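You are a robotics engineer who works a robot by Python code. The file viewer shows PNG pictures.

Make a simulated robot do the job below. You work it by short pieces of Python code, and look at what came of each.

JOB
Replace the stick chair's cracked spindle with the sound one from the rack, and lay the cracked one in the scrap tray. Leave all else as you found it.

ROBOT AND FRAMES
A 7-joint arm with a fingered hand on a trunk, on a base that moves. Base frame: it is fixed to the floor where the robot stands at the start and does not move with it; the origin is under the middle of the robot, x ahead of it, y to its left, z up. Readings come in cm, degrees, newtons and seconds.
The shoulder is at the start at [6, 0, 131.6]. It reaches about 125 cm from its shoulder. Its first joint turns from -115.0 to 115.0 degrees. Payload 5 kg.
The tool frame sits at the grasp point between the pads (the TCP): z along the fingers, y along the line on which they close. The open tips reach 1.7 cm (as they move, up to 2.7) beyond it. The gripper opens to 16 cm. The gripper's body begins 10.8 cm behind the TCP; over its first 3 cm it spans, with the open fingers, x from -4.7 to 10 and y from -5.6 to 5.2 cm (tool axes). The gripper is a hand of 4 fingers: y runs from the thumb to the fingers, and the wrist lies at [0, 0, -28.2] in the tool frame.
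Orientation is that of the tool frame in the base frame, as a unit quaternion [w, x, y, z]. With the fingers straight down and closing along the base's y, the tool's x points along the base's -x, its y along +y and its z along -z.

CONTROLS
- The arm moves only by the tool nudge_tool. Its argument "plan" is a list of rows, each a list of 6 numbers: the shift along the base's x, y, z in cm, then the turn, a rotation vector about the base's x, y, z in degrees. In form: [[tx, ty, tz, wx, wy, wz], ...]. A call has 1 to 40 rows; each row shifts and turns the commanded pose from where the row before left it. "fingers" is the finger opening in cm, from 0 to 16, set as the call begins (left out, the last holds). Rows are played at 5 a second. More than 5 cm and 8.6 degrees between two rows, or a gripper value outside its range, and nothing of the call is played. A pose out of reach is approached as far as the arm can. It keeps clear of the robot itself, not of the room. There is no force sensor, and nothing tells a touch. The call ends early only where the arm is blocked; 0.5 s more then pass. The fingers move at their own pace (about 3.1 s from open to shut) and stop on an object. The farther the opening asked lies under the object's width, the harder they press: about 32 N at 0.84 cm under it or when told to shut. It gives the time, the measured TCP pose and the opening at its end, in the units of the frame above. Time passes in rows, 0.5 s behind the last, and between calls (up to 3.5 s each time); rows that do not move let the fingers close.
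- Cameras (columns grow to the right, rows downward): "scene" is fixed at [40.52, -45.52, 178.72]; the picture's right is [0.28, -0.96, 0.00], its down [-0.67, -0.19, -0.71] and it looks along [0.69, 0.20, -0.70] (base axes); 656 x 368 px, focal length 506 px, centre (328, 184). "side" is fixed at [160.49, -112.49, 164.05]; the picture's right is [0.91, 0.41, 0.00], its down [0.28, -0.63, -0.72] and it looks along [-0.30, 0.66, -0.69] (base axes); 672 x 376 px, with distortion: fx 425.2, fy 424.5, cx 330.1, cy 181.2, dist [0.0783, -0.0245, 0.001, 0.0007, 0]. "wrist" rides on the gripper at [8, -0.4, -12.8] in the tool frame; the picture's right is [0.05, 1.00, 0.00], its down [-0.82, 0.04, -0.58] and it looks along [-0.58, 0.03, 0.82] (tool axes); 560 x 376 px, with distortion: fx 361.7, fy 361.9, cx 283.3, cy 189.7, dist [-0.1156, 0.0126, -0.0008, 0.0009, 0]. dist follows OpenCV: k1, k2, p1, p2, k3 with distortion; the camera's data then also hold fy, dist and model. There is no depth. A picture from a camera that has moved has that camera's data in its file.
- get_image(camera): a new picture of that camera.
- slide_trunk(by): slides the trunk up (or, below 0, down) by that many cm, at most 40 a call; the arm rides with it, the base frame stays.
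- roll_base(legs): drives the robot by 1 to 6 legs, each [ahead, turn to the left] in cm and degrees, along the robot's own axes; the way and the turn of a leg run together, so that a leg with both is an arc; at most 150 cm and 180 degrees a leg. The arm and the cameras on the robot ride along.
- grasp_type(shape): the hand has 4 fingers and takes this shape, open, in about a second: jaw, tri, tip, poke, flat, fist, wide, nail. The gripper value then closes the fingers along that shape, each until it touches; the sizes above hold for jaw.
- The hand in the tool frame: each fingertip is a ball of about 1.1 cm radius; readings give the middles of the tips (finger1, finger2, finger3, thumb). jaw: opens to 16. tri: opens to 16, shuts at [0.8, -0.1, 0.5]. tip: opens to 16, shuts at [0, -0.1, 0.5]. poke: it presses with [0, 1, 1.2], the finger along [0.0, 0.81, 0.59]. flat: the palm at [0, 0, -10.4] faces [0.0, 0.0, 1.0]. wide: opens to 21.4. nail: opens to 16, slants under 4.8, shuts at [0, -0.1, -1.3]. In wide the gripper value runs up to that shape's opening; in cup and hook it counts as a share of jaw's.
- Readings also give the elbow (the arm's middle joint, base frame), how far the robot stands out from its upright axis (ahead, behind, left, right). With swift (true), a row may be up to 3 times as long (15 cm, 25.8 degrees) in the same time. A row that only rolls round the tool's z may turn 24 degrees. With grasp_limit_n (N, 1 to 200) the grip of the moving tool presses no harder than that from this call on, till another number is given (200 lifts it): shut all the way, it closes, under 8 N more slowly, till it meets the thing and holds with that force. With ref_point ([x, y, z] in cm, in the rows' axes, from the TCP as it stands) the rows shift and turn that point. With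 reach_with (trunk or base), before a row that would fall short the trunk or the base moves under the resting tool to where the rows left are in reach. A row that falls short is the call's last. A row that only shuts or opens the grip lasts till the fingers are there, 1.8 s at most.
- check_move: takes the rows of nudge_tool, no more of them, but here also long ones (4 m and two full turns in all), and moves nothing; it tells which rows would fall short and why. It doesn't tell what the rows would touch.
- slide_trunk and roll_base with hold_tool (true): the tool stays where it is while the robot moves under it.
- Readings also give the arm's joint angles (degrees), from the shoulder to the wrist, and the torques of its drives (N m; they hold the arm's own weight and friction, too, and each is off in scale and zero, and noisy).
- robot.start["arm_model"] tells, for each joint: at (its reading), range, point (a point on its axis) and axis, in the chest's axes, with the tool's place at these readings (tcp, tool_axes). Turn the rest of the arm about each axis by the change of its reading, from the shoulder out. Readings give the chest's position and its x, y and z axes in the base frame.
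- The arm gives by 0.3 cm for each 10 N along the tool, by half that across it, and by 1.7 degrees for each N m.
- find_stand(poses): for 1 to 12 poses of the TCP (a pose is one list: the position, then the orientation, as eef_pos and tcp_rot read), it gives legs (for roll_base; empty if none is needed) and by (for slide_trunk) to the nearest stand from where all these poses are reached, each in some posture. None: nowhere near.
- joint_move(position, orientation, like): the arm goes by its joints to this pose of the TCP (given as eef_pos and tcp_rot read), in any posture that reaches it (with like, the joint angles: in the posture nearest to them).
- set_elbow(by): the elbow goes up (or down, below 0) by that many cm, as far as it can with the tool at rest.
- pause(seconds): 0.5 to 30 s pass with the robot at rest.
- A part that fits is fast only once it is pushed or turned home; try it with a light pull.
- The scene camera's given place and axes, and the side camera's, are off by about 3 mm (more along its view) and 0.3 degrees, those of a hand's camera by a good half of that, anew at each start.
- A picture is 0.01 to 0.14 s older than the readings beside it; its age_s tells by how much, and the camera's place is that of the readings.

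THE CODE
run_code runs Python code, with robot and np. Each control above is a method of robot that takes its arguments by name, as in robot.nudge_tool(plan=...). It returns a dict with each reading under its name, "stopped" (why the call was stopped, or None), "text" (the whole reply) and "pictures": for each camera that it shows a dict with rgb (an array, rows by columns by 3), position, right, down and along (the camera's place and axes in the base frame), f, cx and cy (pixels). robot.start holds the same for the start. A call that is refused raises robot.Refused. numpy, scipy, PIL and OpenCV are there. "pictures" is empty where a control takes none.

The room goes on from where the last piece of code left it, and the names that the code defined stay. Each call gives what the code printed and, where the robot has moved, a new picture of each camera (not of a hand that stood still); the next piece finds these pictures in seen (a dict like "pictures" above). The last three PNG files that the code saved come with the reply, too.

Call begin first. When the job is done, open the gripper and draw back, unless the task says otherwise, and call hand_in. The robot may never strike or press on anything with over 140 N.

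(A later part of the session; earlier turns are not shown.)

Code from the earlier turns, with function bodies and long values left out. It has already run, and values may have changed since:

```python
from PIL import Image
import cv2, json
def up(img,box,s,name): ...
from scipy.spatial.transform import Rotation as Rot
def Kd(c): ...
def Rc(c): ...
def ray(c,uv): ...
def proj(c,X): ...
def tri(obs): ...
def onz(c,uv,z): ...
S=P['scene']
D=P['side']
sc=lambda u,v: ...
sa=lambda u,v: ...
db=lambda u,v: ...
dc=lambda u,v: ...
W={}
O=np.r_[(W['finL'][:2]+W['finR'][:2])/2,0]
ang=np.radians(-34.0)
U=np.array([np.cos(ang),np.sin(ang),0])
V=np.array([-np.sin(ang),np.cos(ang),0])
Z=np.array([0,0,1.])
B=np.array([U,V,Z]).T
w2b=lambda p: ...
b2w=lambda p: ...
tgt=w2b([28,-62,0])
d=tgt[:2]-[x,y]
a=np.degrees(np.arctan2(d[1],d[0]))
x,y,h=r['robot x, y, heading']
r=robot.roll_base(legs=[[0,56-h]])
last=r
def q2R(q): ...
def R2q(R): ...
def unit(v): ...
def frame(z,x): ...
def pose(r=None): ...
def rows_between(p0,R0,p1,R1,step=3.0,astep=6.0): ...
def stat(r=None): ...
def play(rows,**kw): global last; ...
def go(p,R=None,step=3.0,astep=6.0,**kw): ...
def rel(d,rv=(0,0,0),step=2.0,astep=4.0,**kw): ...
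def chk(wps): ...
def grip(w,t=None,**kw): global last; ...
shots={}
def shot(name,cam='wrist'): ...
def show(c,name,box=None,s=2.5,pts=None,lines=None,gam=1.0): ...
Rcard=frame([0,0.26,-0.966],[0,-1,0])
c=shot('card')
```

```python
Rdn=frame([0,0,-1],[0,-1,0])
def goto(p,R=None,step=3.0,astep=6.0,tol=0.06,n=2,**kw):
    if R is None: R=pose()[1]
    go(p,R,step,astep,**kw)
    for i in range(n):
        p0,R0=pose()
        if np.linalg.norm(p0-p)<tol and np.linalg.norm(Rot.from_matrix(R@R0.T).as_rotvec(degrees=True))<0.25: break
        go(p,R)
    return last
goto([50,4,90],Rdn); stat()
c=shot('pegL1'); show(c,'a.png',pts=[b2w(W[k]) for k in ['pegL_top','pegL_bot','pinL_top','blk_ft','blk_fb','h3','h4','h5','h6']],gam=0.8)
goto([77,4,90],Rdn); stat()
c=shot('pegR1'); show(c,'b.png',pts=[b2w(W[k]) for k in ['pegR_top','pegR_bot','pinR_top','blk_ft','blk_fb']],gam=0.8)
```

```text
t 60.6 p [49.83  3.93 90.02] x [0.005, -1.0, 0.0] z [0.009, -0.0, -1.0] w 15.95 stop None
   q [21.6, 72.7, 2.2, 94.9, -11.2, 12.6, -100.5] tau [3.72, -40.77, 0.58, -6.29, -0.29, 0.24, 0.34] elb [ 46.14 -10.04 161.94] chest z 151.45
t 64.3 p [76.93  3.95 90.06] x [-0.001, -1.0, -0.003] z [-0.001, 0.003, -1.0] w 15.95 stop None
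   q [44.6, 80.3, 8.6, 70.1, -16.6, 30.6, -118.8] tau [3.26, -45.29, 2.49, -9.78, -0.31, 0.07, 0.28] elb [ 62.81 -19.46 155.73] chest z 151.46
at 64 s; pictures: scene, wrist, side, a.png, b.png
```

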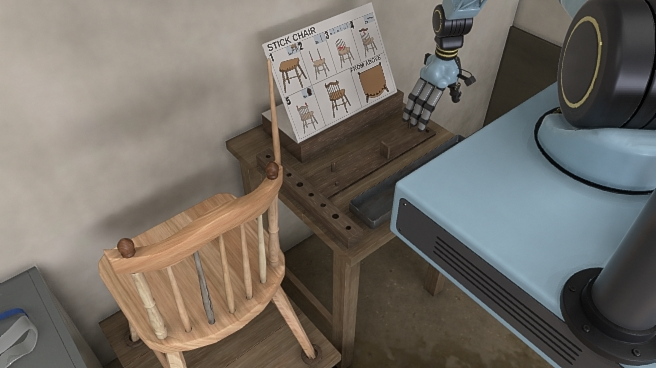

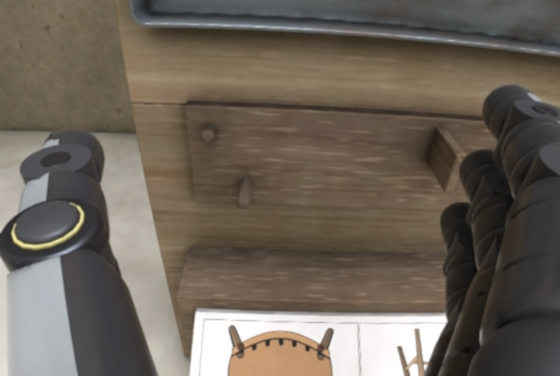

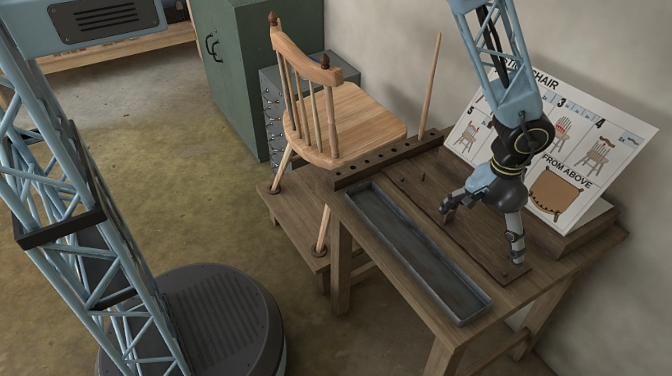

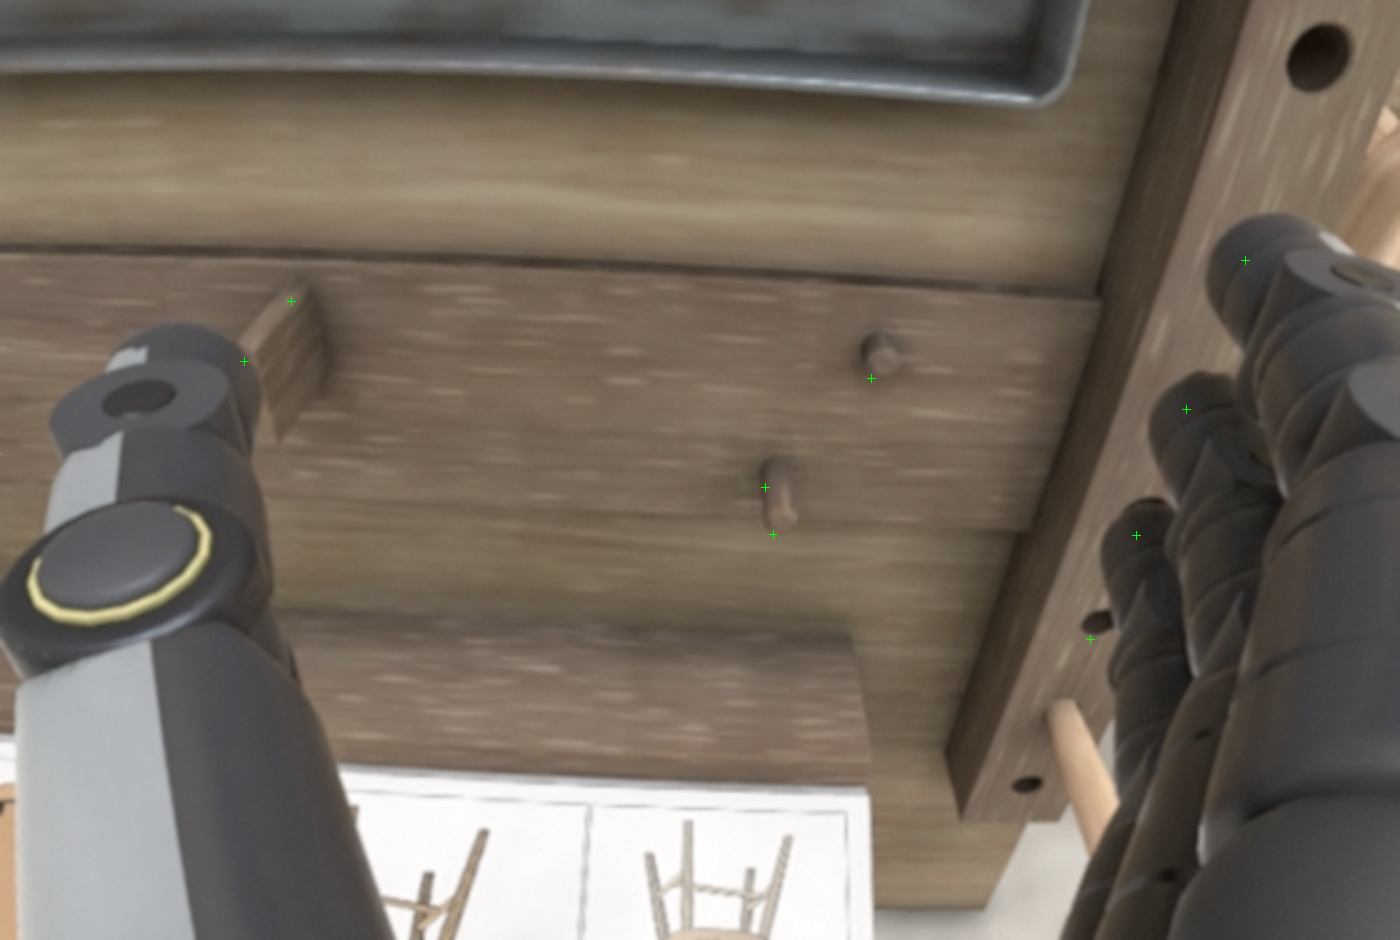

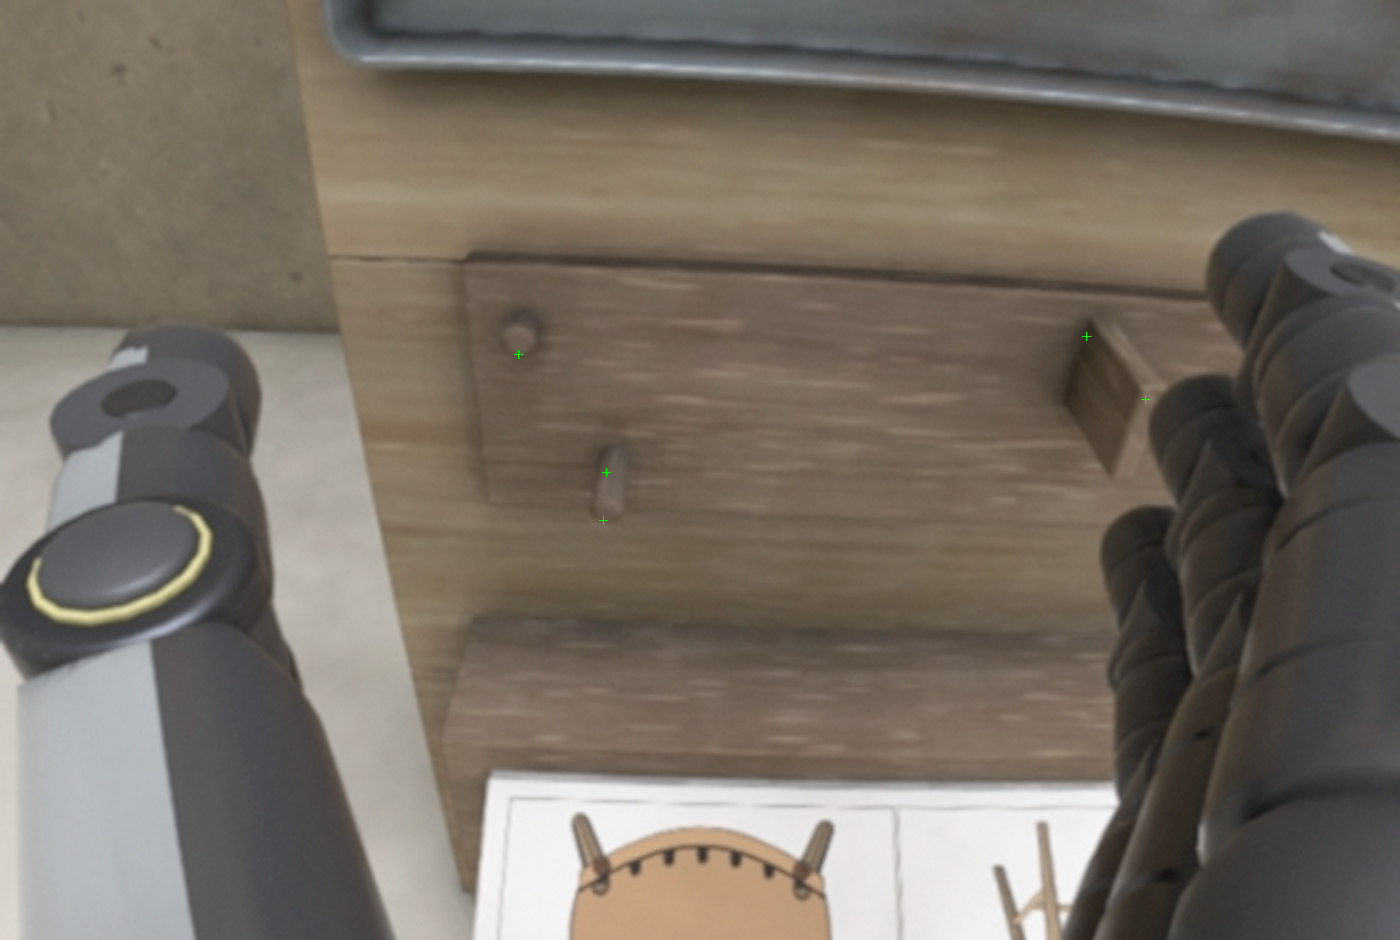

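```python
def Rz(a): return Rot.from_euler('z',a,degrees=True).as_matrix()
def Rx(a): return Rot.from_euler('x',a,degrees=True).as_matrix()
def Ry(a): return Rot.from_euler('y',a,degrees=True).as_matrix()
views=[([77,6,100],Rz(30)@Rdn),([78,8,104],Rz(60)@Rdn),([66,8,100],Rz(60)@Rdn),([62,4,100],Rz(35)@Rx(12)@Rdn),([56,2,102],Rx(20)@Rdn),([64,6,102],Rx(10)@Rdn),
([52,4,102],Rz(-30)@Rdn),([54,6,106],Rz(-55)@Rdn),([52,4,108],Rx(-20)@Rdn),([56,4,100],Ry(20)@Rdn),([60,4,100],Ry(-20)@Rdn),([50,0,96],Rz(25)@Rdn),([52,4,96],Rz(60)@Rx(-12)@Rdn),([48,-4,100],Rdn)]
chk(views)
for i,(p,R) in enumerate(views):
    go(p,R); last=robot.pause(seconds=0.5); shot('cal%d'%i); print(i,pose()[0],last['joint angles'])
ims=[shots['cal%d'%i]['rgb'] for i in range(len(views))]
ims+= [np.zeros_like(ims[0])]*(16-len(ims))
Image.fromarray(np.vstack([np.hstack(ims[i*4:i*4+4]) for i in range(4)])).resize((1680,1128)).save('a.png')
```

```text
every row is in reach
fingertips at the last pose, as now bent (base frame): [[128.3, -30.3, 99.3], [130.1, -27.9, 99.3], [131.7, -25.4, 99.2], [145.3, -38.1, 99.6]]
0 [76.87  6.06 99.98] [47.3, 72.0, 15.0, 74.7, -25.3, 36.2, -142.0]
1 [ 78.08   8.1  103.95] [52.3, 72.6, 25.1, 71.1, -35.4, 44.2, -167.5]
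2 [ 65.93   8.12 100.04] [44.6, 70.2, 20.8, 83.8, -37.7, 33.0, -154.6]
3 [ 61.84   3.81 100.13] [50.5, 66.9, 21.4, 97.0, -28.9, 17.0, -139.4]
4 [ 56.21   2.07 101.73] [40.0, 60.3, 11.1, 113.3, -11.0, -9.5, -114.9]
5 [ 64.12   5.9  102.14] [40.3, 62.8, 10.2, 96.8, -12.9, 12.9, -114.1]
6 [ 51.7    4.19 101.98] [19.9, 60.2, -2.2, 101.9, 6.6, 17.7, -87.0]
7 [ 54.29   5.92 105.87] [17.8, 57.7, -6.9, 99.6, 15.4, 23.6, -71.0]
8 [ 51.85   3.89 108.11] [17.5, 60.9, -2.0, 88.7, -6.3, 49.6, -103.7]
9 [ 56.14   4.13 100.03] [44.0, 68.7, 16.5, 89.2, 1.1, 34.9, -127.3]
10 [ 59.94   3.91 100.03] [4.0, 66.5, -20.7, 100.7, -3.4, 9.9, -98.5]
11 [49.86  0.2  95.98] [23.6, 65.1, 2.8, 105.0, -16.4, 10.1, -121.6]
12 [52.11  3.71 95.99] [15.8, 67.7, -1.1, 96.1, -30.4, 22.1, -137.4]
13 [47.98 -3.77 99.99] [22.0, 59.4, 1.1, 113.7, -6.0, 6.6, -105.5]
at 98 s; pictures: scene, wrist, side, a.png
```

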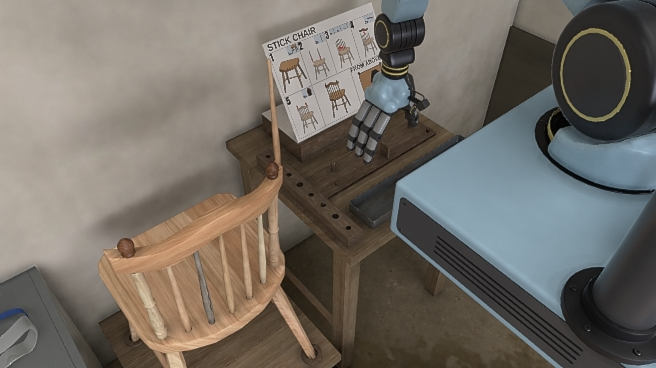

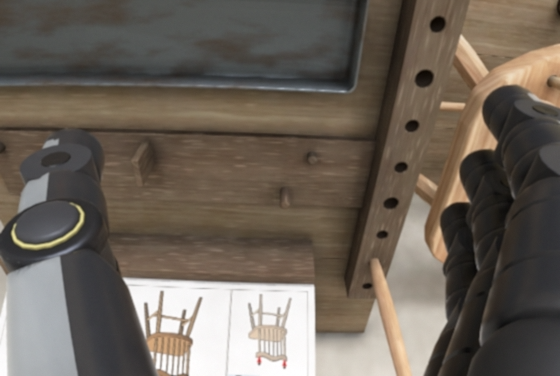

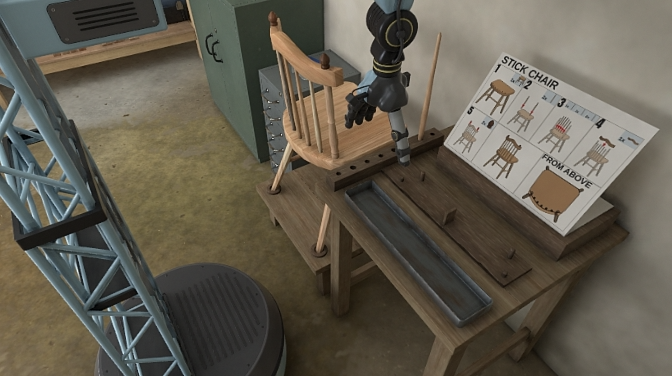

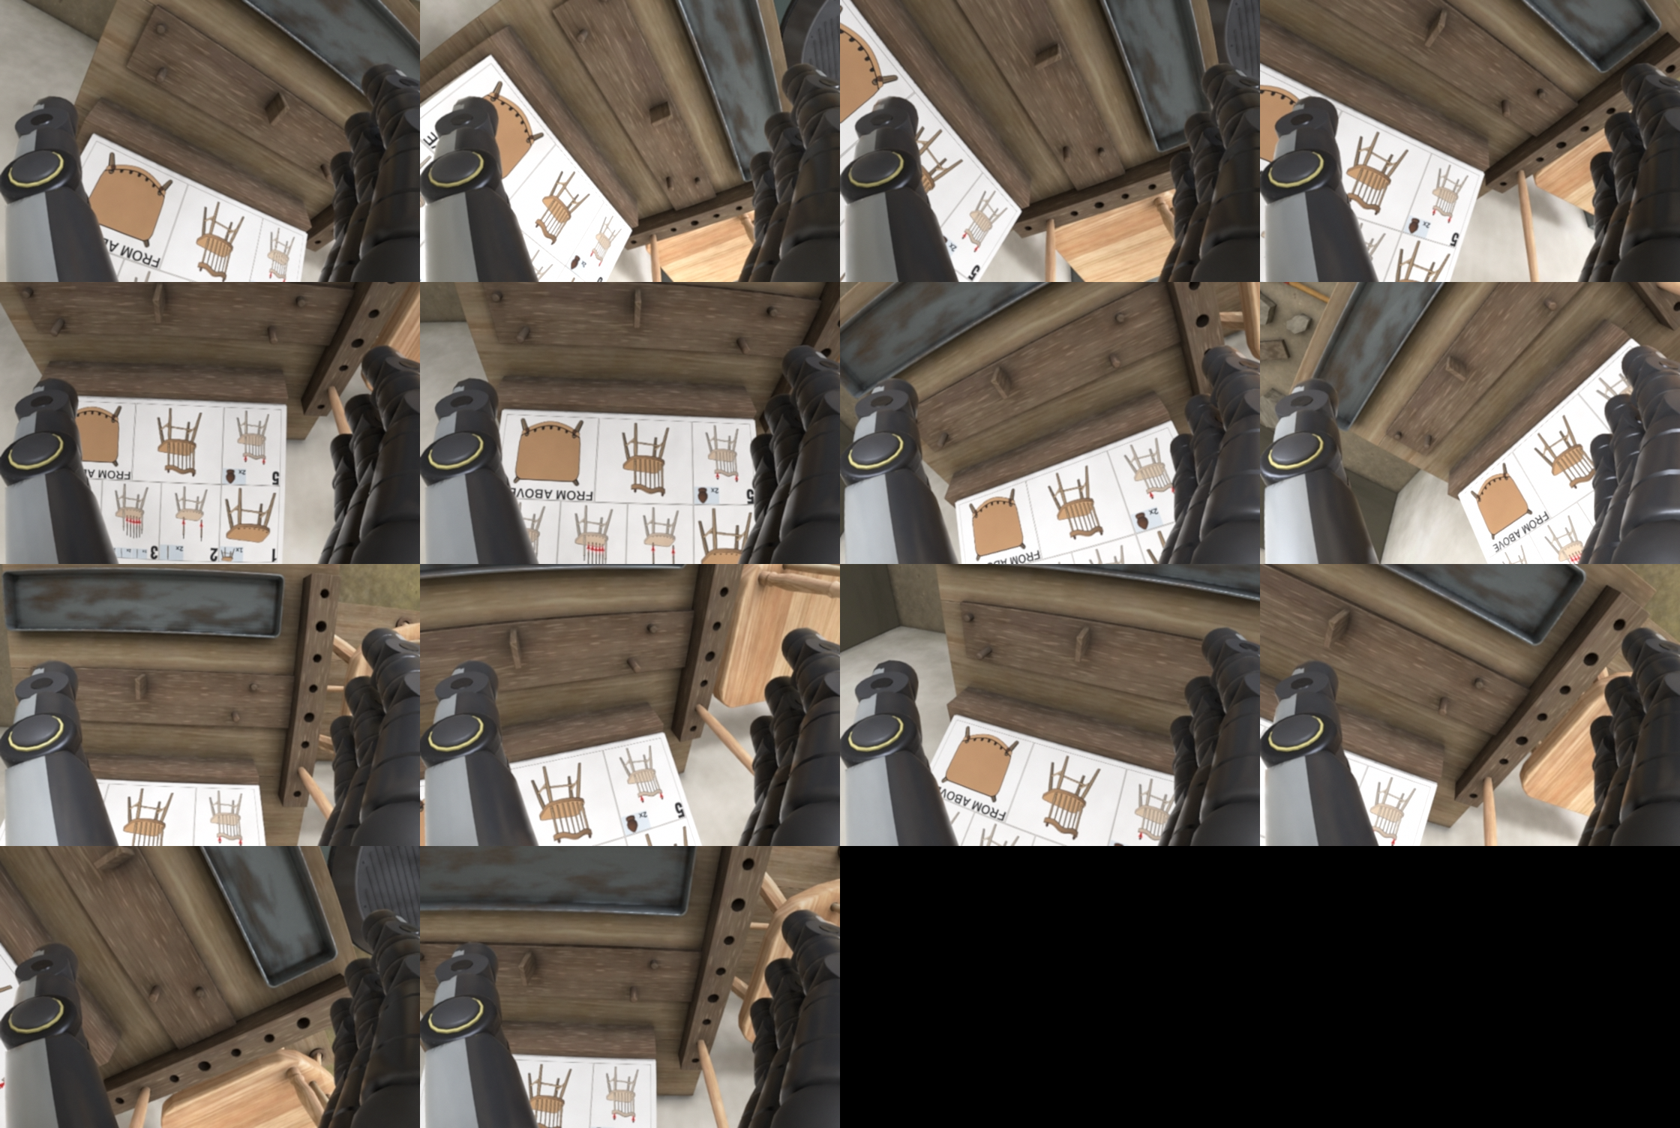

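```python
from scipy.optimize import least_squares
from scipy.sparse import lil_matrix
names=['card','pegL1','pegR1']+['cal%d'%i for i in range(14)]
# finger mask from the per-pixel variation over views
st=np.array([shots[n]['rgb'].astype(float).mean(2) for n in names])
mask=np.full((376,560),255,np.uint8)
cv2.fillPoly(mask,[np.array([[0,180],[15,140],[60,120],[110,135],[118,260],[165,376],[0,376]]),np.array([[560,85],[500,78],[475,100],[452,160],[432,210],[418,376],[560,376]])],0)
sift=cv2.SIFT_create(nfeatures=1500,contrastThreshold=0.015,enable_precise_upscale=True)
F={}
for n in names:
    g=cv2.cvtColor(shots[n]['rgb'],cv2.COLOR_RGB2GRAY)
    k,d=sift.detectAndCompute(g,mask); F[n]=(np.array([x.pt for x in k])+0.5,d)
def rays(c,uv):
    K,d=Kd(c)
    p=cv2.undistortPointsIter(np.array(uv,float).reshape(-1,1,2),K,d,None,None,(3,50,1e-9))[:,0]
    return p
N={n:rays(shots[n],F[n][0]) for n in names}
def wr(n):
    v=np.c_[N[n],np.ones(len(N[n]))]@Rc(shots[n]); return v/np.linalg.norm(v,axis=1)[:,None]
par={}
def find(a):
    while par.setdefault(a,a)!=a: a=par[a]
    return a
bf=cv2.BFMatcher()
for i,a in enumerate(names):
    for b in names[i+1:]:
        va,vb=wr(a),wr(b); t=shots[b]['position']-shots[a]['position']
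        for m,m2 in bf.knnMatch(F[a][1],F[b][1],k=2):
            if m.distance<0.7*m2.distance:
                nn=np.cross(va[m.queryIdx],vb[m.trainIdx])
                if abs(nn@t)/np.linalg.norm(nn)<0.7: par[find((a,m.queryIdx))]=find((b,m.trainIdx))
T={}
for k in list(par): T.setdefault(find(k),[]).append(k)
tracks=[];X0=[]
for t in T.values():
    if len(t)>=4 and len({a for a,_ in t})==len(t):
        X,e=tri([(shots[a],F[a][0][i]) for a,i in t])
        if e.max()<0.7 and X[2]>60: tracks.append(t);X0.append(X)
print(len(tracks),sum(map(len,tracks)))
vi=np.array([names.index(a) for t in tracks for a,i in t]);pi=np.array([j for j,t in enumerate(tracks) for _ in t]);ob=np.array([N[a][i] for t in tracks for a,i in t])
Cp=np.array([shots[n]['position'] for n in names]);CR=np.array([Rot.from_matrix(Rc(shots[n])).as_matrix() for n in names])
nv=len(names)
def res(x):
    he=x[:6];dv=x[6:6+6*nv].reshape(nv,6);X=x[6+6*nv:].reshape(-1,3)
    Y=np.einsum('nij,nj->ni',CR[vi],X[pi]-Cp[vi])
    Y=Rot.from_rotvec(he[3:]+dv[vi,3:],degrees=True).apply(Y-he[:3]-dv[vi,:3])
    return np.r_[((Y[:,:2]/Y[:,2:]-ob)*362/0.4).ravel(),(dv/[.04,.04,.04,.06,.06,.06]).ravel(),he/[.25,.25,.25,.25,.25,.25]]
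x0=np.r_[np.zeros(6+6*nv),np.ravel(X0)]
J=lil_matrix((len(res(x0)),len(x0)),dtype=int)
for k in range(len(vi)):
    for rr in (2*k,2*k+1):
        J[rr,:6]=1;J[rr,6+6*vi[k]:12+6*vi[k]]=1;J[rr,6+6*nv+3*pi[k]:9+6*nv+3*pi[k]]=1
for k in range(6*nv): J[2*len(vi)+k,6+k]=1
for k in range(6): J[2*len(vi)+6*nv+k,k]=1
sol=least_squares(res,x0,jac_sparsity=J,loss='soft_l1',x_scale='jac',max_nfev=150,tr_options=dict(atol=1e-10,btol=1e-10))
HE=sol.x[:6];print('HE',np.round(HE,3).tolist());print(sol.x[6:6+6*nv].reshape(nv,6)); print(np.median(np.abs(res(sol.x)[:2*len(vi)]))*0.4, sol.nfev, sol.cost)
```

```text
358 2116
HE [-0.15, -0.011, -0.062, 0.114, -0.147, -0.223]
[[-0.02 -0.01 -0.07 -0.05  0.   -0.09]
 [-0.04  0.03  0.07  0.18  0.05  0.  ]
 [ 0.03  0.06  0.1   0.01 -0.04  0.02]
 [-0.04  0.02 -0.1   0.06  0.04 -0.03]
 [ 0.03  0.    0.    0.02 -0.04  0.01]
 [ 0.06 -0.02  0.05 -0.03 -0.02 -0.01]
 [-0.01 -0.01  0.    0.    0.03 -0.09]
 [ 0.04  0.06  0.06  0.03 -0.1   0.02]
 [-0.05 -0.05 -0.12 -0.02  0.03  0.03]
 [-0.01 -0.05 -0.02 -0.12 -0.    0.06]
 [-0.01  0.01 -0.01  0.11  0.02  0.08]
 [-0.04  0.01  0.   -0.02  0.   -0.08]
 [ 0.04 -0.02  0.05 -0.05 -0.05  0.01]
 [ 0.1  -0.02  0.03 -0.01 -0.04  0.03]
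 [-0.05 -0.06  0.02 -0.02  0.08 -0.01]
 [-0.02  0.01 -0.12 -0.02  0.01  0.03]
 [ 0.08  0.02 -0.12  0.04 -0.01 -0.07]]
0.13025235203271063 17 1383.2185381441323
at 98 s; pictures: none, as the robot has not moved
```

```python
def fixcam(c,he):
    c=dict(c);R=Rot.from_matrix(Rc(c)).as_matrix()
    c['position']=np.array(c['position'])+R.T@he[:3];R=Rot.from_rotvec(he[3:],degrees=True).as_matrix()@R
    c['right'],c['down'],c['along']=R; return c
raw=dict(shots)
DV=sol.x[6:6+6*nv].reshape(nv,6)
for i,n in enumerate(names): shots[n]=fixcam(raw[n],HE+DV[i])
CORR={'wrist':HE,'scene':np.zeros(6),'side':np.zeros(6)}
def shot(name,cam='wrist'):
    r=robot.get_image(camera=cam); c=dict(r['pictures'][cam]); c['pose']=pose(); c['tips']=last['fingertips'];raw[name]=c; c=fixcam(c,CORR[cam]); shots[name]=c; return c
# rack holes by dark-blob centroid
def blob(c,uv,r=9):
    g=c['rgb'].astype(float).mean(2);x,y=int(uv[0]),int(uv[1])
    if x<r or y<r or x+r>=g.shape[1] or y+r>=g.shape[0]: return None
    p=g[y-r:y+r+1,x-r:x+r+1];lo=p.min();hi=np.median(p)
    if lo>0.45*hi: return None
    from scipy import ndimage as ni
    m,_=ni.label(p<(lo+hi)/2);k=m[np.unravel_index(p.argmin(),p.shape)];m=m==k
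    if m[0].any() or m[-1].any() or m[:,0].any() or m[:,-1].any(): return None
    m=ni.binary_dilation(m);w=np.clip((hi*0.85-p)/(hi*0.85-lo*1.0),0,0.75)*m
    yy,xx=np.mgrid[:2*r+1,:2*r+1];return np.array([(w*xx).sum()/w.sum()+x-r+.5,(w*yy).sum()/w.sum()+y-r+.5])
H={}
for h in ['h1','h2','h3','h4','h5','h6','h8']:
    obs=[]
    for n in names:
        c=shots[n];uv=proj(c,W[h]+np.array([-0.4,-0.2,0]))
        if 0<=uv[0]<560 and 0<=uv[1]<376 and mask[int(uv[1]),int(uv[0])]:
            b=blob(c,uv,13)
            if b is not None: obs.append((c,b))
    X,e=tri(obs)
    obs=[o for o,ee in zip(obs,e) if ee<max(0.12,2*np.median(e))];X,e=tri(obs)
    H[h]=X;print(h,b2w(X),b2w(X)-b2w(W[h]),e)
Rh=frame([0,1,0],[0,0,1])
chk([([40,-20,118],Rdn),([10,-20,112],frame([0,1,-0.5],[0,0,-1]))])
chk([([40,-20,118],Rdn),([10,-20,116],Rz(90)@Rdn),([0,-20,116],Rz(180)@Rdn)])
stat()
```

```text
h1 [33.8  -6.48 78.24] [-0.12 -0.36 -0.04] [0.01 0.02 0.03]
h2 [33.8  -1.29 78.17] [-0.16 -0.41 -0.09] [0.01 0.   0.02 0.03]
h3 [33.82  3.91 78.21] [-0.13 -0.42 -0.11] [0.01 0.01 0.01 0.01 0.01 0.01 0.03]
h4 [33.83  9.11 78.21] [-0.16 -0.39 -0.1 ] [0.01 0.01 0.01 0.01 0.03 0.01 0.01 0.02 0.01 0.02]
h5 [33.83 14.29 78.21] [-0.17 -0.41 -0.15] [0.01 0.02 0.01 0.   0.03 0.03 0.02 0.   0.01 0.   0.01]
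h6 [33.82 19.51 78.22] [-0.21 -0.45 -0.08] [0.01 0.01 0.02 0.01 0.01 0.02 0.02 0.01 0.   0.02]
h8 [33.83 29.91 78.21] [-0.22 -0.37 -0.2 ] [0.02 0.02 0.01 0.03 0.01 0.03 0.03 0.03 0.01 0.01 0.01]
would fall short: row 2, 3 (row 2: joint 4 at its end (1 is at the shoulder); short by 13.9 cm and 29.0 degrees; the last pose is in reach with the trunk moved by 5.0 cm; with reach_with the robot looks for a place from which the rows are in reach)
fingertips at the last pose, as now bent (base frame): [[89.0, -20.6, 108.9], [89.9, -19.5, 111.6], [90.7, -18.3, 114.3], [104.9, -29.9, 111.8]]
every row is in reach
fingertips at the last pose, as now bent (base frame): [[98.0, -22.0, 115.3], [96.2, -24.4, 115.3], [94.5, -26.9, 115.2], [81.0, -14.2, 115.5]]
t 98.4 p [47.98 -3.77 99.99] x [-0.004, -1.0, -0.008] z [-0.002, 0.008, -1.0] w 15.95 stop None
   q [22.0, 59.4, 1.1, 113.7, -6.0, 6.6, -105.5] tau [3.12, -35.96, 0.08, -4.79, -0.36, 0.23, 0.28] elb [ 45.07 -13.17 173.32] chest z 151.71
at 98 s; pictures: scene, wrist, side
```

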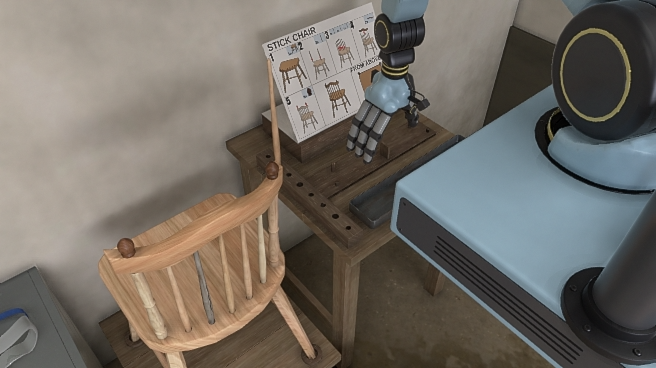

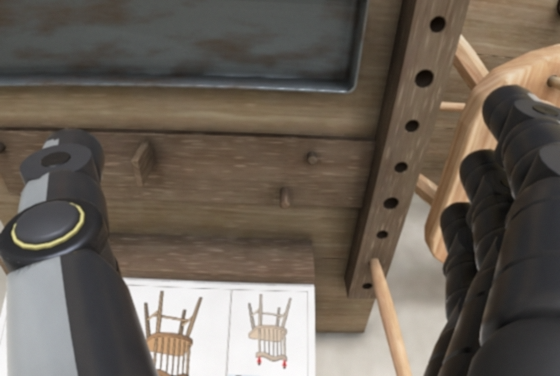

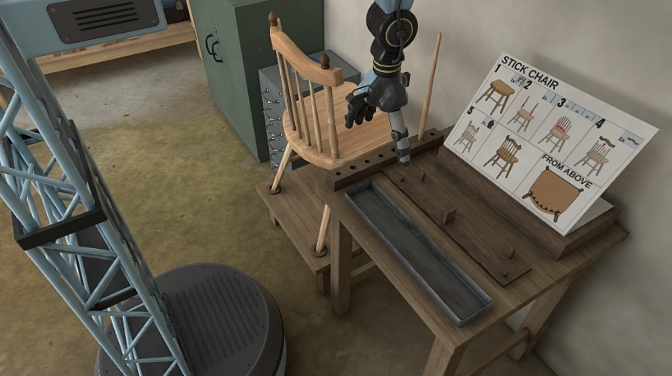

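```python
go([48,-8,120],Rdn)
vs={'fR1':([16,-6,114],Rx(10)@Rdn),'fR2':([16,-10,108],Rx(40)@Rdn),'mid1':([0,-16,108],Rx(40)@Rdn),'fL2':([-16,-10,108],Rx(40)@Rdn),'fL1':([-16,-6,114],Rx(10)@Rdn),'mid2':([0,-8,122],Rx(-10)@Rdn)}
chk(list(vs.values()))
for k,(p,R) in vs.items():
    go(p,R); last=robot.pause(seconds=0.5); shot(k); stat()
ims=[shots[k]['rgb'] for k in vs]
Image.fromarray(np.vstack([np.hstack(ims[i*3:i*3+3]) for i in range(2)])).save('a.png')
```

```text
every row is in reach
fingertips at the last pose, as now bent (base frame): [[86.2, -6.8, 121.9], [87.9, -4.4, 121.4], [89.5, -2.0, 120.8], [103.1, -14.6, 121.6]]
t 103.5 p [ 16.01  -6.03 114.02] x [0.005, -0.986, -0.165] z [-0.001, 0.165, -0.986] w 15.95 stop None
   q [-19.0, 40.5, -3.9, 131.8, 6.7, -1.5, -80.8] tau [3.56, -29.22, -0.62, -4.99, -0.4, -0.41, 0.2] elb [ 16.85 -21.47 186.91] chest z 151.75
t 105.7 p [ 15.92  -9.93 108.04] x [-0.001, -0.766, -0.643] z [0.004, 0.643, -0.766] w 15.95 stop None
   q [-25.5, 59.5, -0.8, 145.3, 17.4, -63.1, -78.0] tau [3.44, -29.55, -1.19, 2.99, -0.24, -1.62, 0.29] elb [  9.01 -14.44 173.28] chest z 151.64
t 108.4 p [ -0.03 -16.1  107.89] x [0.002, -0.761, -0.649] z [-0.002, 0.649, -0.761] w 15.95 stop None
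   q [-41.9, 58.6, 10.7, 139.6, 43.1, -59.5, -81.7] tau [3.51, -30.59, 1.36, 1.11, -0.25, -1.67, 0.38] elb [ -2.22 -22.33 174.02] chest z 151.72
t 110.7 p [-16.05  -9.92 108.02] x [-0.001, -0.767, -0.642] z [-0.006, 0.642, -0.767] w 15.95 stop None
   q [-48.5, 57.4, 11.0, 119.1, 62.6, -45.7, -101.7] tau [3.93, -35.53, 2.42, -4.17, -0.57, -1.57, 0.41] elb [ -5.75 -26.59 174.43] chest z 151.43
t 113.0 p [-15.85  -6.08 114.25] x [-0.002, -0.984, -0.176] z [0.001, 0.176, -0.984] w 15.95 stop None
   q [-23.6, 51.4, 27.4, 108.6, 116.2, -31.1, -171.9] tau [2.78, -35.82, 8.24, -8.57, -0.42, 0.03, 0.26] elb [  9.77 -18.08 179.64] chest z 151.45
t 115.6 p [ -8.48  -6.99 117.61] x [-0.008, -1.0, -0.011] z [0.001, 0.011, -1.0] w 15.95 stop None
   q [14.6, 84.7, 78.7, 112.5, 90.0, -77.6, -172.3] tau [3.47, -33.22, 21.49, -1.62, -0.36, 0.28, 0.27] elb [ 36.97  -5.96 155.78] chest z 151.92
at 116 s; pictures: scene, wrist, side, a.png
```

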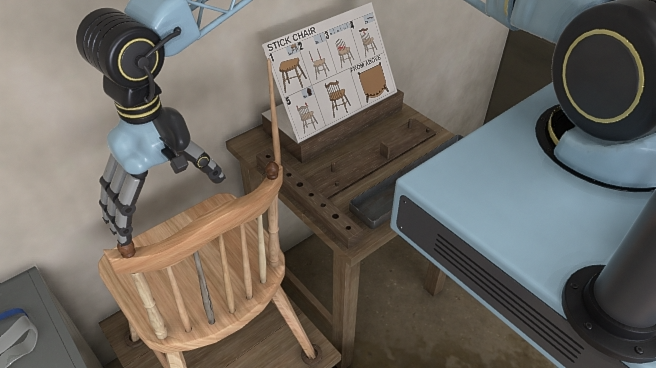

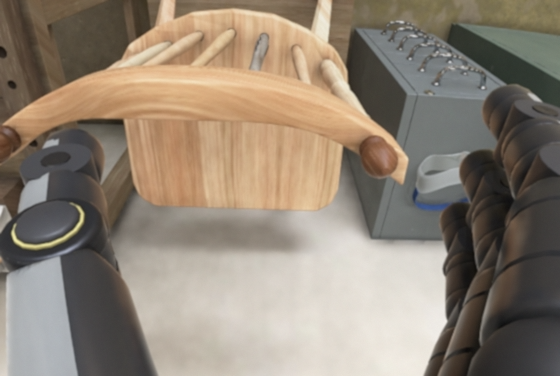

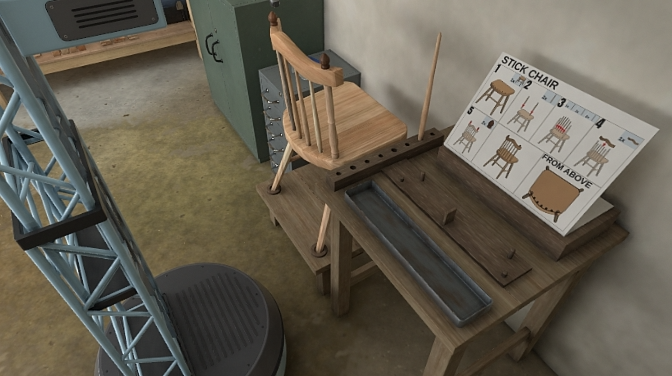

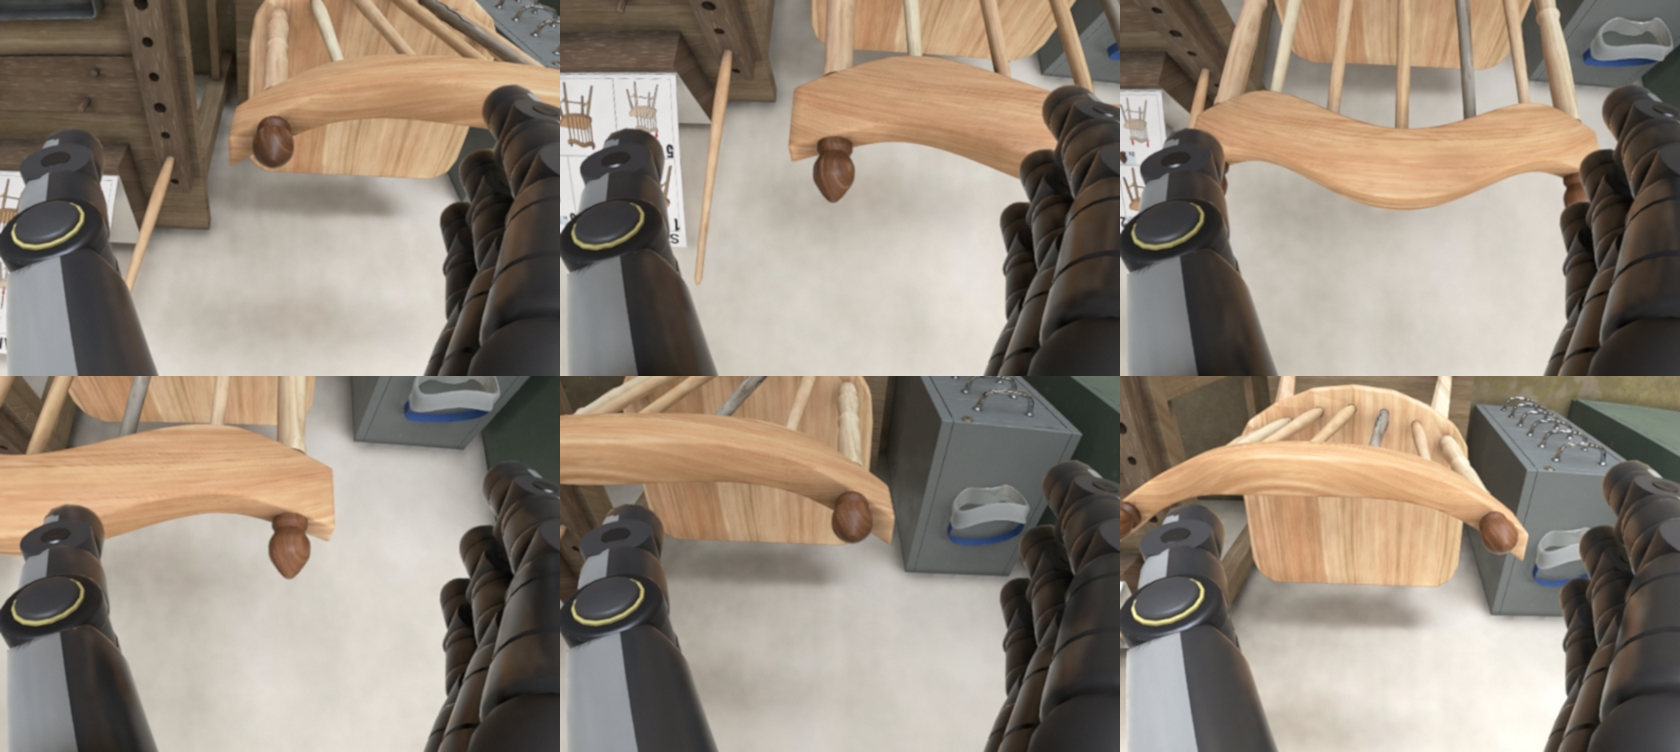

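```python
AM=robot.start['arm_model'];AT=np.array(AM['at']);AP=np.array(AM['point']);AX=np.array([unit(a) for a in AM['axis']]);RNG=np.array(AM['range'])
def fk(q,chest=None):
    r=last
    Cw=b2w(r['chest position']) if chest is None else np.array(chest,float);CRw=B.T@np.array(r['chest axes']).T
    R=np.eye(3);t=np.zeros(3);pts=[];axs=[]
    for i in range(7):
        pts.append(R@AP[i]+t);axs.append(R@AX[i])
        Ri=Rot.from_rotvec(AX[i]*(q[i]-AT[i]),degrees=True).as_matrix()
        t=t+R@(AP[i]-Ri@AP[i]);R=R@Ri
    p=R@AM['tcp']+t;Rt=R@np.array(AM['tool_axes']).T
    return Cw+CRw@p,CRw@Rt,Cw+np.array(pts)@CRw.T,np.array(axs)@CRw.T
def ik(p,R,q0,chest=None,w=0.003):
    f=lambda q:(lambda a:np.r_[a[0]-p,Rot.from_matrix(a[1]@R.T).as_rotvec(degrees=True)*0.5,w*(q-q0),0.02*q[2]])(fk(q,chest))
    s=least_squares(f,np.clip(q0,RNG[:,0]+1,RNG[:,1]-1),bounds=(RNG[:,0],RNG[:,1]));return s.x,np.linalg.norm(s.fun[:6])
print(fk(last['joint angles'])[:3],pose())
print(b2w(last['chest position']))
q0=np.array([0,60,0,110,0,10,-90.])
for cz in [151,135]:
  ch=np.r_[b2w(last['chest position'])[:2],cz]
  for n,p,R in [('finL',[-16.5,0,106],Rx(6)@Rdn),('finR',[16.5,0,106],Rx(6)@Rdn),('rail',[0,-5,103],Rx(6)@Rz(90)@Rdn),('rail',[0,-5,103],Rx(6)@Rz(-90)@Rdn),('rest',[63,10,82],Rx(6)@Rz(-90)@Rdn),('pinR',[83,10,78],Rdn)]:
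    q,e=ik(np.array(p,float),R,q0,ch);print(cz,n,q.round(0),round(e,2))
for k in ['fR2','fL2']: show(shots[k],k+'.png',(210,90,350,220),7)
```

```text
(array([ -8.49,  -6.95, 117.64]), array([[-0.01, -1.  , -0.  ],
       [-1.  ,  0.01,  0.01],
       [-0.01,  0.  , -1.  ]]), array([[ 28.16, -55.14, 141.93],
       [ 28.16, -55.14, 151.93],
       [ 31.95, -40.72, 153.31],
       [ 36.7 ,  -5.91, 155.7 ],
       [ 21.87,  -3.43, 152.57],
       [ -8.49,  -7.26, 145.81],
       [ -8.49,  -7.18, 138.81]])) (array([ -8.48,  -6.99, 117.61]), array([[-0.01, -1.  ,  0.  ],
       [-1.  ,  0.01,  0.01],
       [-0.01, -0.  , -1.  ]]))
[ 28.17 -61.13 151.92]
151 finL [-42.  58.  -2.  96.  -7.  21. -43.] 0.0
151 finR [-14.  51.  -2. 119.   2.   4. -79.] 0.0
151 rail [ -32.   55.   -1.  116.  -33.    5. -116.] 0.0
151 rail [-37.  56.  -7. 116.  37.   5.  -3.] 0.02
151 rest [ 28.  85.  -2.  73.  16.  17. -43.] 0.0
151 pinR [  40.  109.    0.   18.   -0.   53. -130.] 0.03
135 finL [-41.  44.  -1.  99.  -6.  33. -44.] 0.0
135 finR [-13.  33.  -0. 123.  -3.  18. -74.] 0.0
135 rail [ -29.   37.    2.  121.  -14.   17. -136.] 0.0
135 rail [-35.  37.  -4. 121.  -1.  17.  32.] 0.01
135 rest [ 28.  68.  -2.  87.  13.  20. -41.] 0.0
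135 pinR [  40.   83.    0.   53.   -0.   44. -130.] 0.0
at 116 s; pictures: fR2.png, fL2.png
```

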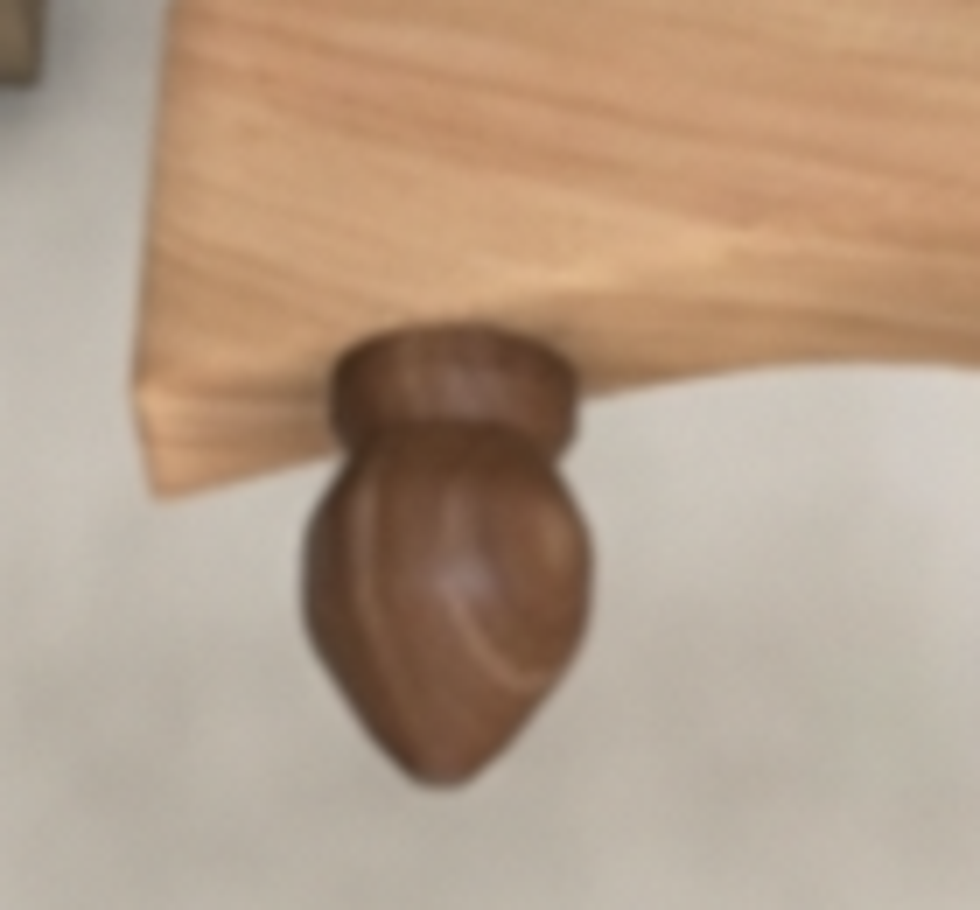

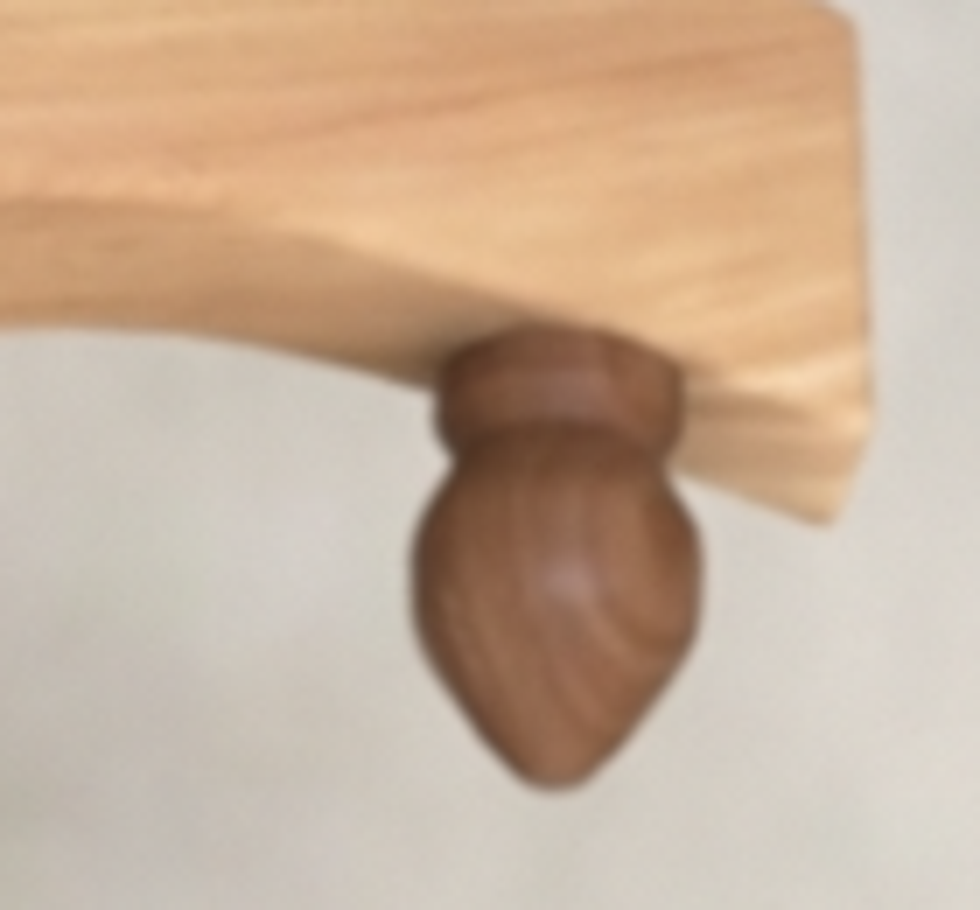

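```python
def jm(p,R,like):
    global last
    last=robot.joint_move(position=[float(x) for x in w2b(p)],orientation=[float(x) for x in R2q(B@R)],like=[float(x) for x in like]);stat()
last=robot.slide_trunk(by=10); stat()
p=np.array([-5,-5,132.]);q,e=ik(p,Rdn,np.array([-35,55,0,110,0,15,-55.]));print(q,e)
jm(p,Rdn,q)
last=robot.slide_trunk(by=-31,hold_tool=True); stat()
def play(rows,**kw):
    global last
    for i in range(0,len(rows),40):
        last=robot.nudge_tool(plan=[[float(x) for x in row] for row in rows[i:i+40]],**kw)
        head=last['text'].split('clock:')[0].strip()
        if head: print('NOTE:',head)
        if last['stopped'] or 'short' in last['text']: print('STOPPED',last['stopped']); print(last['text']); raise RuntimeError('stopped')
    return last
```

```text
t 117.4 p [ -8.53  -7.02 127.67] x [-0.008, -1.0, -0.011] z [0.001, 0.011, -1.0] w 15.95 stop None
   q [14.6, 84.7, 78.6, 112.5, 89.9, -77.5, -172.3] tau [4.0, -33.09, 21.72, -1.1, -0.28, 0.07, 0.3] elb [ 36.71  -6.12 165.33] chest z 161.9
[-33.48  38.12   0.01 113.15   0.01  28.72 -56.64] 0.00035162418521550584
t 122.2 p [ -4.97  -5.14 132.03] x [0.005, -1.0, -0.001] z [-0.002, 0.001, -1.0] w 15.95 stop None
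   q [-33.1, 38.2, 0.5, 113.3, -0.4, 28.3, -56.5] tau [3.92, -31.98, -0.62, -10.17, -0.4, 0.12, 0.27] elb [  9.43 -26.72 198.36] chest z 161.91
t 127.5 p [ -5.1   -4.98 132.  ] x [-0.004, -1.0, -0.001] z [-0.002, 0.001, -1.0] w 15.95 stop None
   q [-32.9, 15.3, 0.8, 102.6, -0.2, 61.9, -56.2] tau [3.1, -24.92, -0.05, -15.45, -0.35, -0.05, 0.33] elb [ 18.74 -40.68 178.25] chest z 130.91
at 128 s; pictures: scene, wrist, side
```

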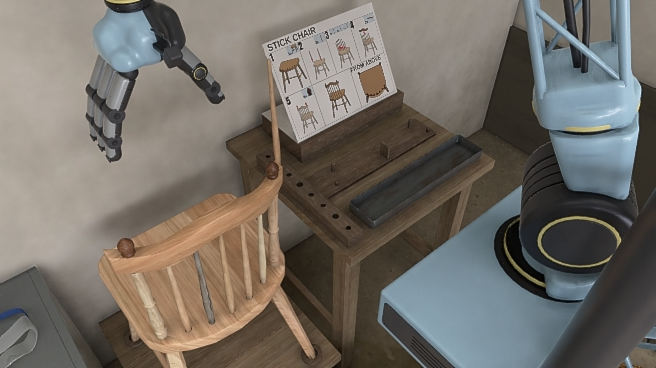

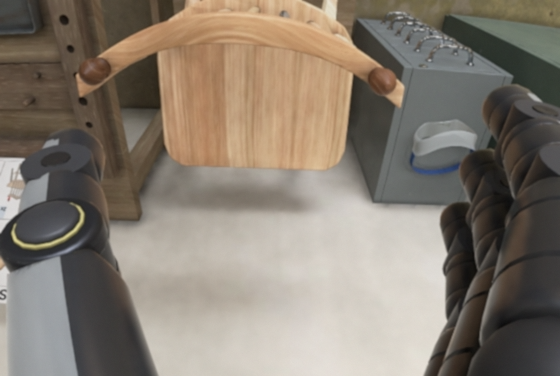

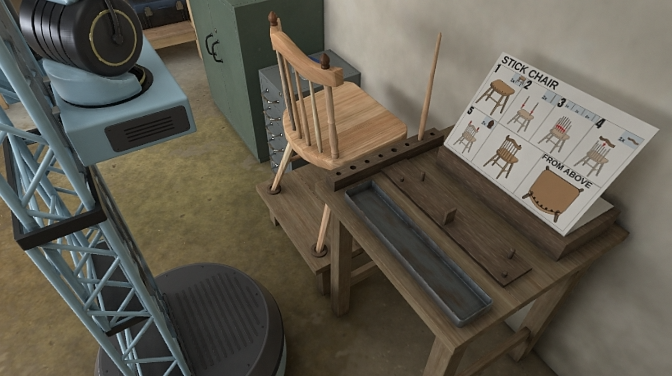

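```python
shot('top0')
R90=Rz(90)@Rdn
vs={'sL':([-6,0,115],Ry(30)@R90),'x':([26,0,118],Ry(35)@R90),'sR':([27,0,108],Ry(40)@R90),'sB':([36,0,93],Ry(40)@R90)}
chk(list(vs.values()))
for k,(p,R) in vs.items():
    go(p,R); last=robot.pause(seconds=0.5); shot(k); stat()
ims=[shots[k]['rgb'] for k in vs]
Image.fromarray(np.vstack([np.hstack(ims[i*2:i*2+2]) for i in range(2)])).resize((1680,1128),Image.BICUBIC).save('a.png')
```

```text
every row is in reach
fingertips at the last pose, as now bent (base frame): [[126.4, -31.6, 90.6], [124.5, -30.2, 92.5], [122.6, -28.9, 94.3], [134.8, -15.1, 92.7]]
t 131.7 p [ -5.87  -0.12 115.04] x [0.865, 0.003, -0.501] z [-0.501, 0.001, -0.865] w 15.95 stop None
   q [14.4, 35.0, 43.5, 114.5, 10.1, 27.2, -167.7] tau [3.1, -27.69, 9.06, -11.61, 0.09, -0.18, 0.32] elb [ 33.09 -24.52 169.89] chest z 131.11
t 135.5 p [ 26.16   0.28 117.87] x [0.821, 0.005, -0.571] z [-0.571, -0.003, -0.821] w 15.95 stop None
   q [69.4, 60.5, 81.3, 116.3, -32.2, 51.5, -157.1] tau [3.63, -28.0, 18.99, -7.44, 0.4, -0.45, 0.33] elb [ 68.08 -35.88 154.91] chest z 131.08
t 137.8 p [ 26.88  -0.12 108.14] x [0.766, -0.01, -0.643] z [-0.643, 0.006, -0.766] w 15.95 stop None
   q [69.5, 71.9, 75.2, 117.0, -39.6, 46.7, -158.9] tau [3.69, -30.06, 20.58, -3.61, 0.42, -0.44, 0.29] elb [ 71.42 -34.61 145.59] chest z 131.13
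t 140.0 p [35.97  0.04 93.08] x [0.766, 0.004, -0.643] z [-0.643, 0.001, -0.766] w 15.95 stop None
   q [74.0, 89.4, 68.5, 108.0, -54.6, 52.2, -166.6] tau [3.09, -33.29, 20.77, 0.99, 0.48, -0.25, 0.34] elb [ 75.04 -37.67 131.23] chest z 132.44
at 140 s; pictures: scene, wrist, side, a.png
```

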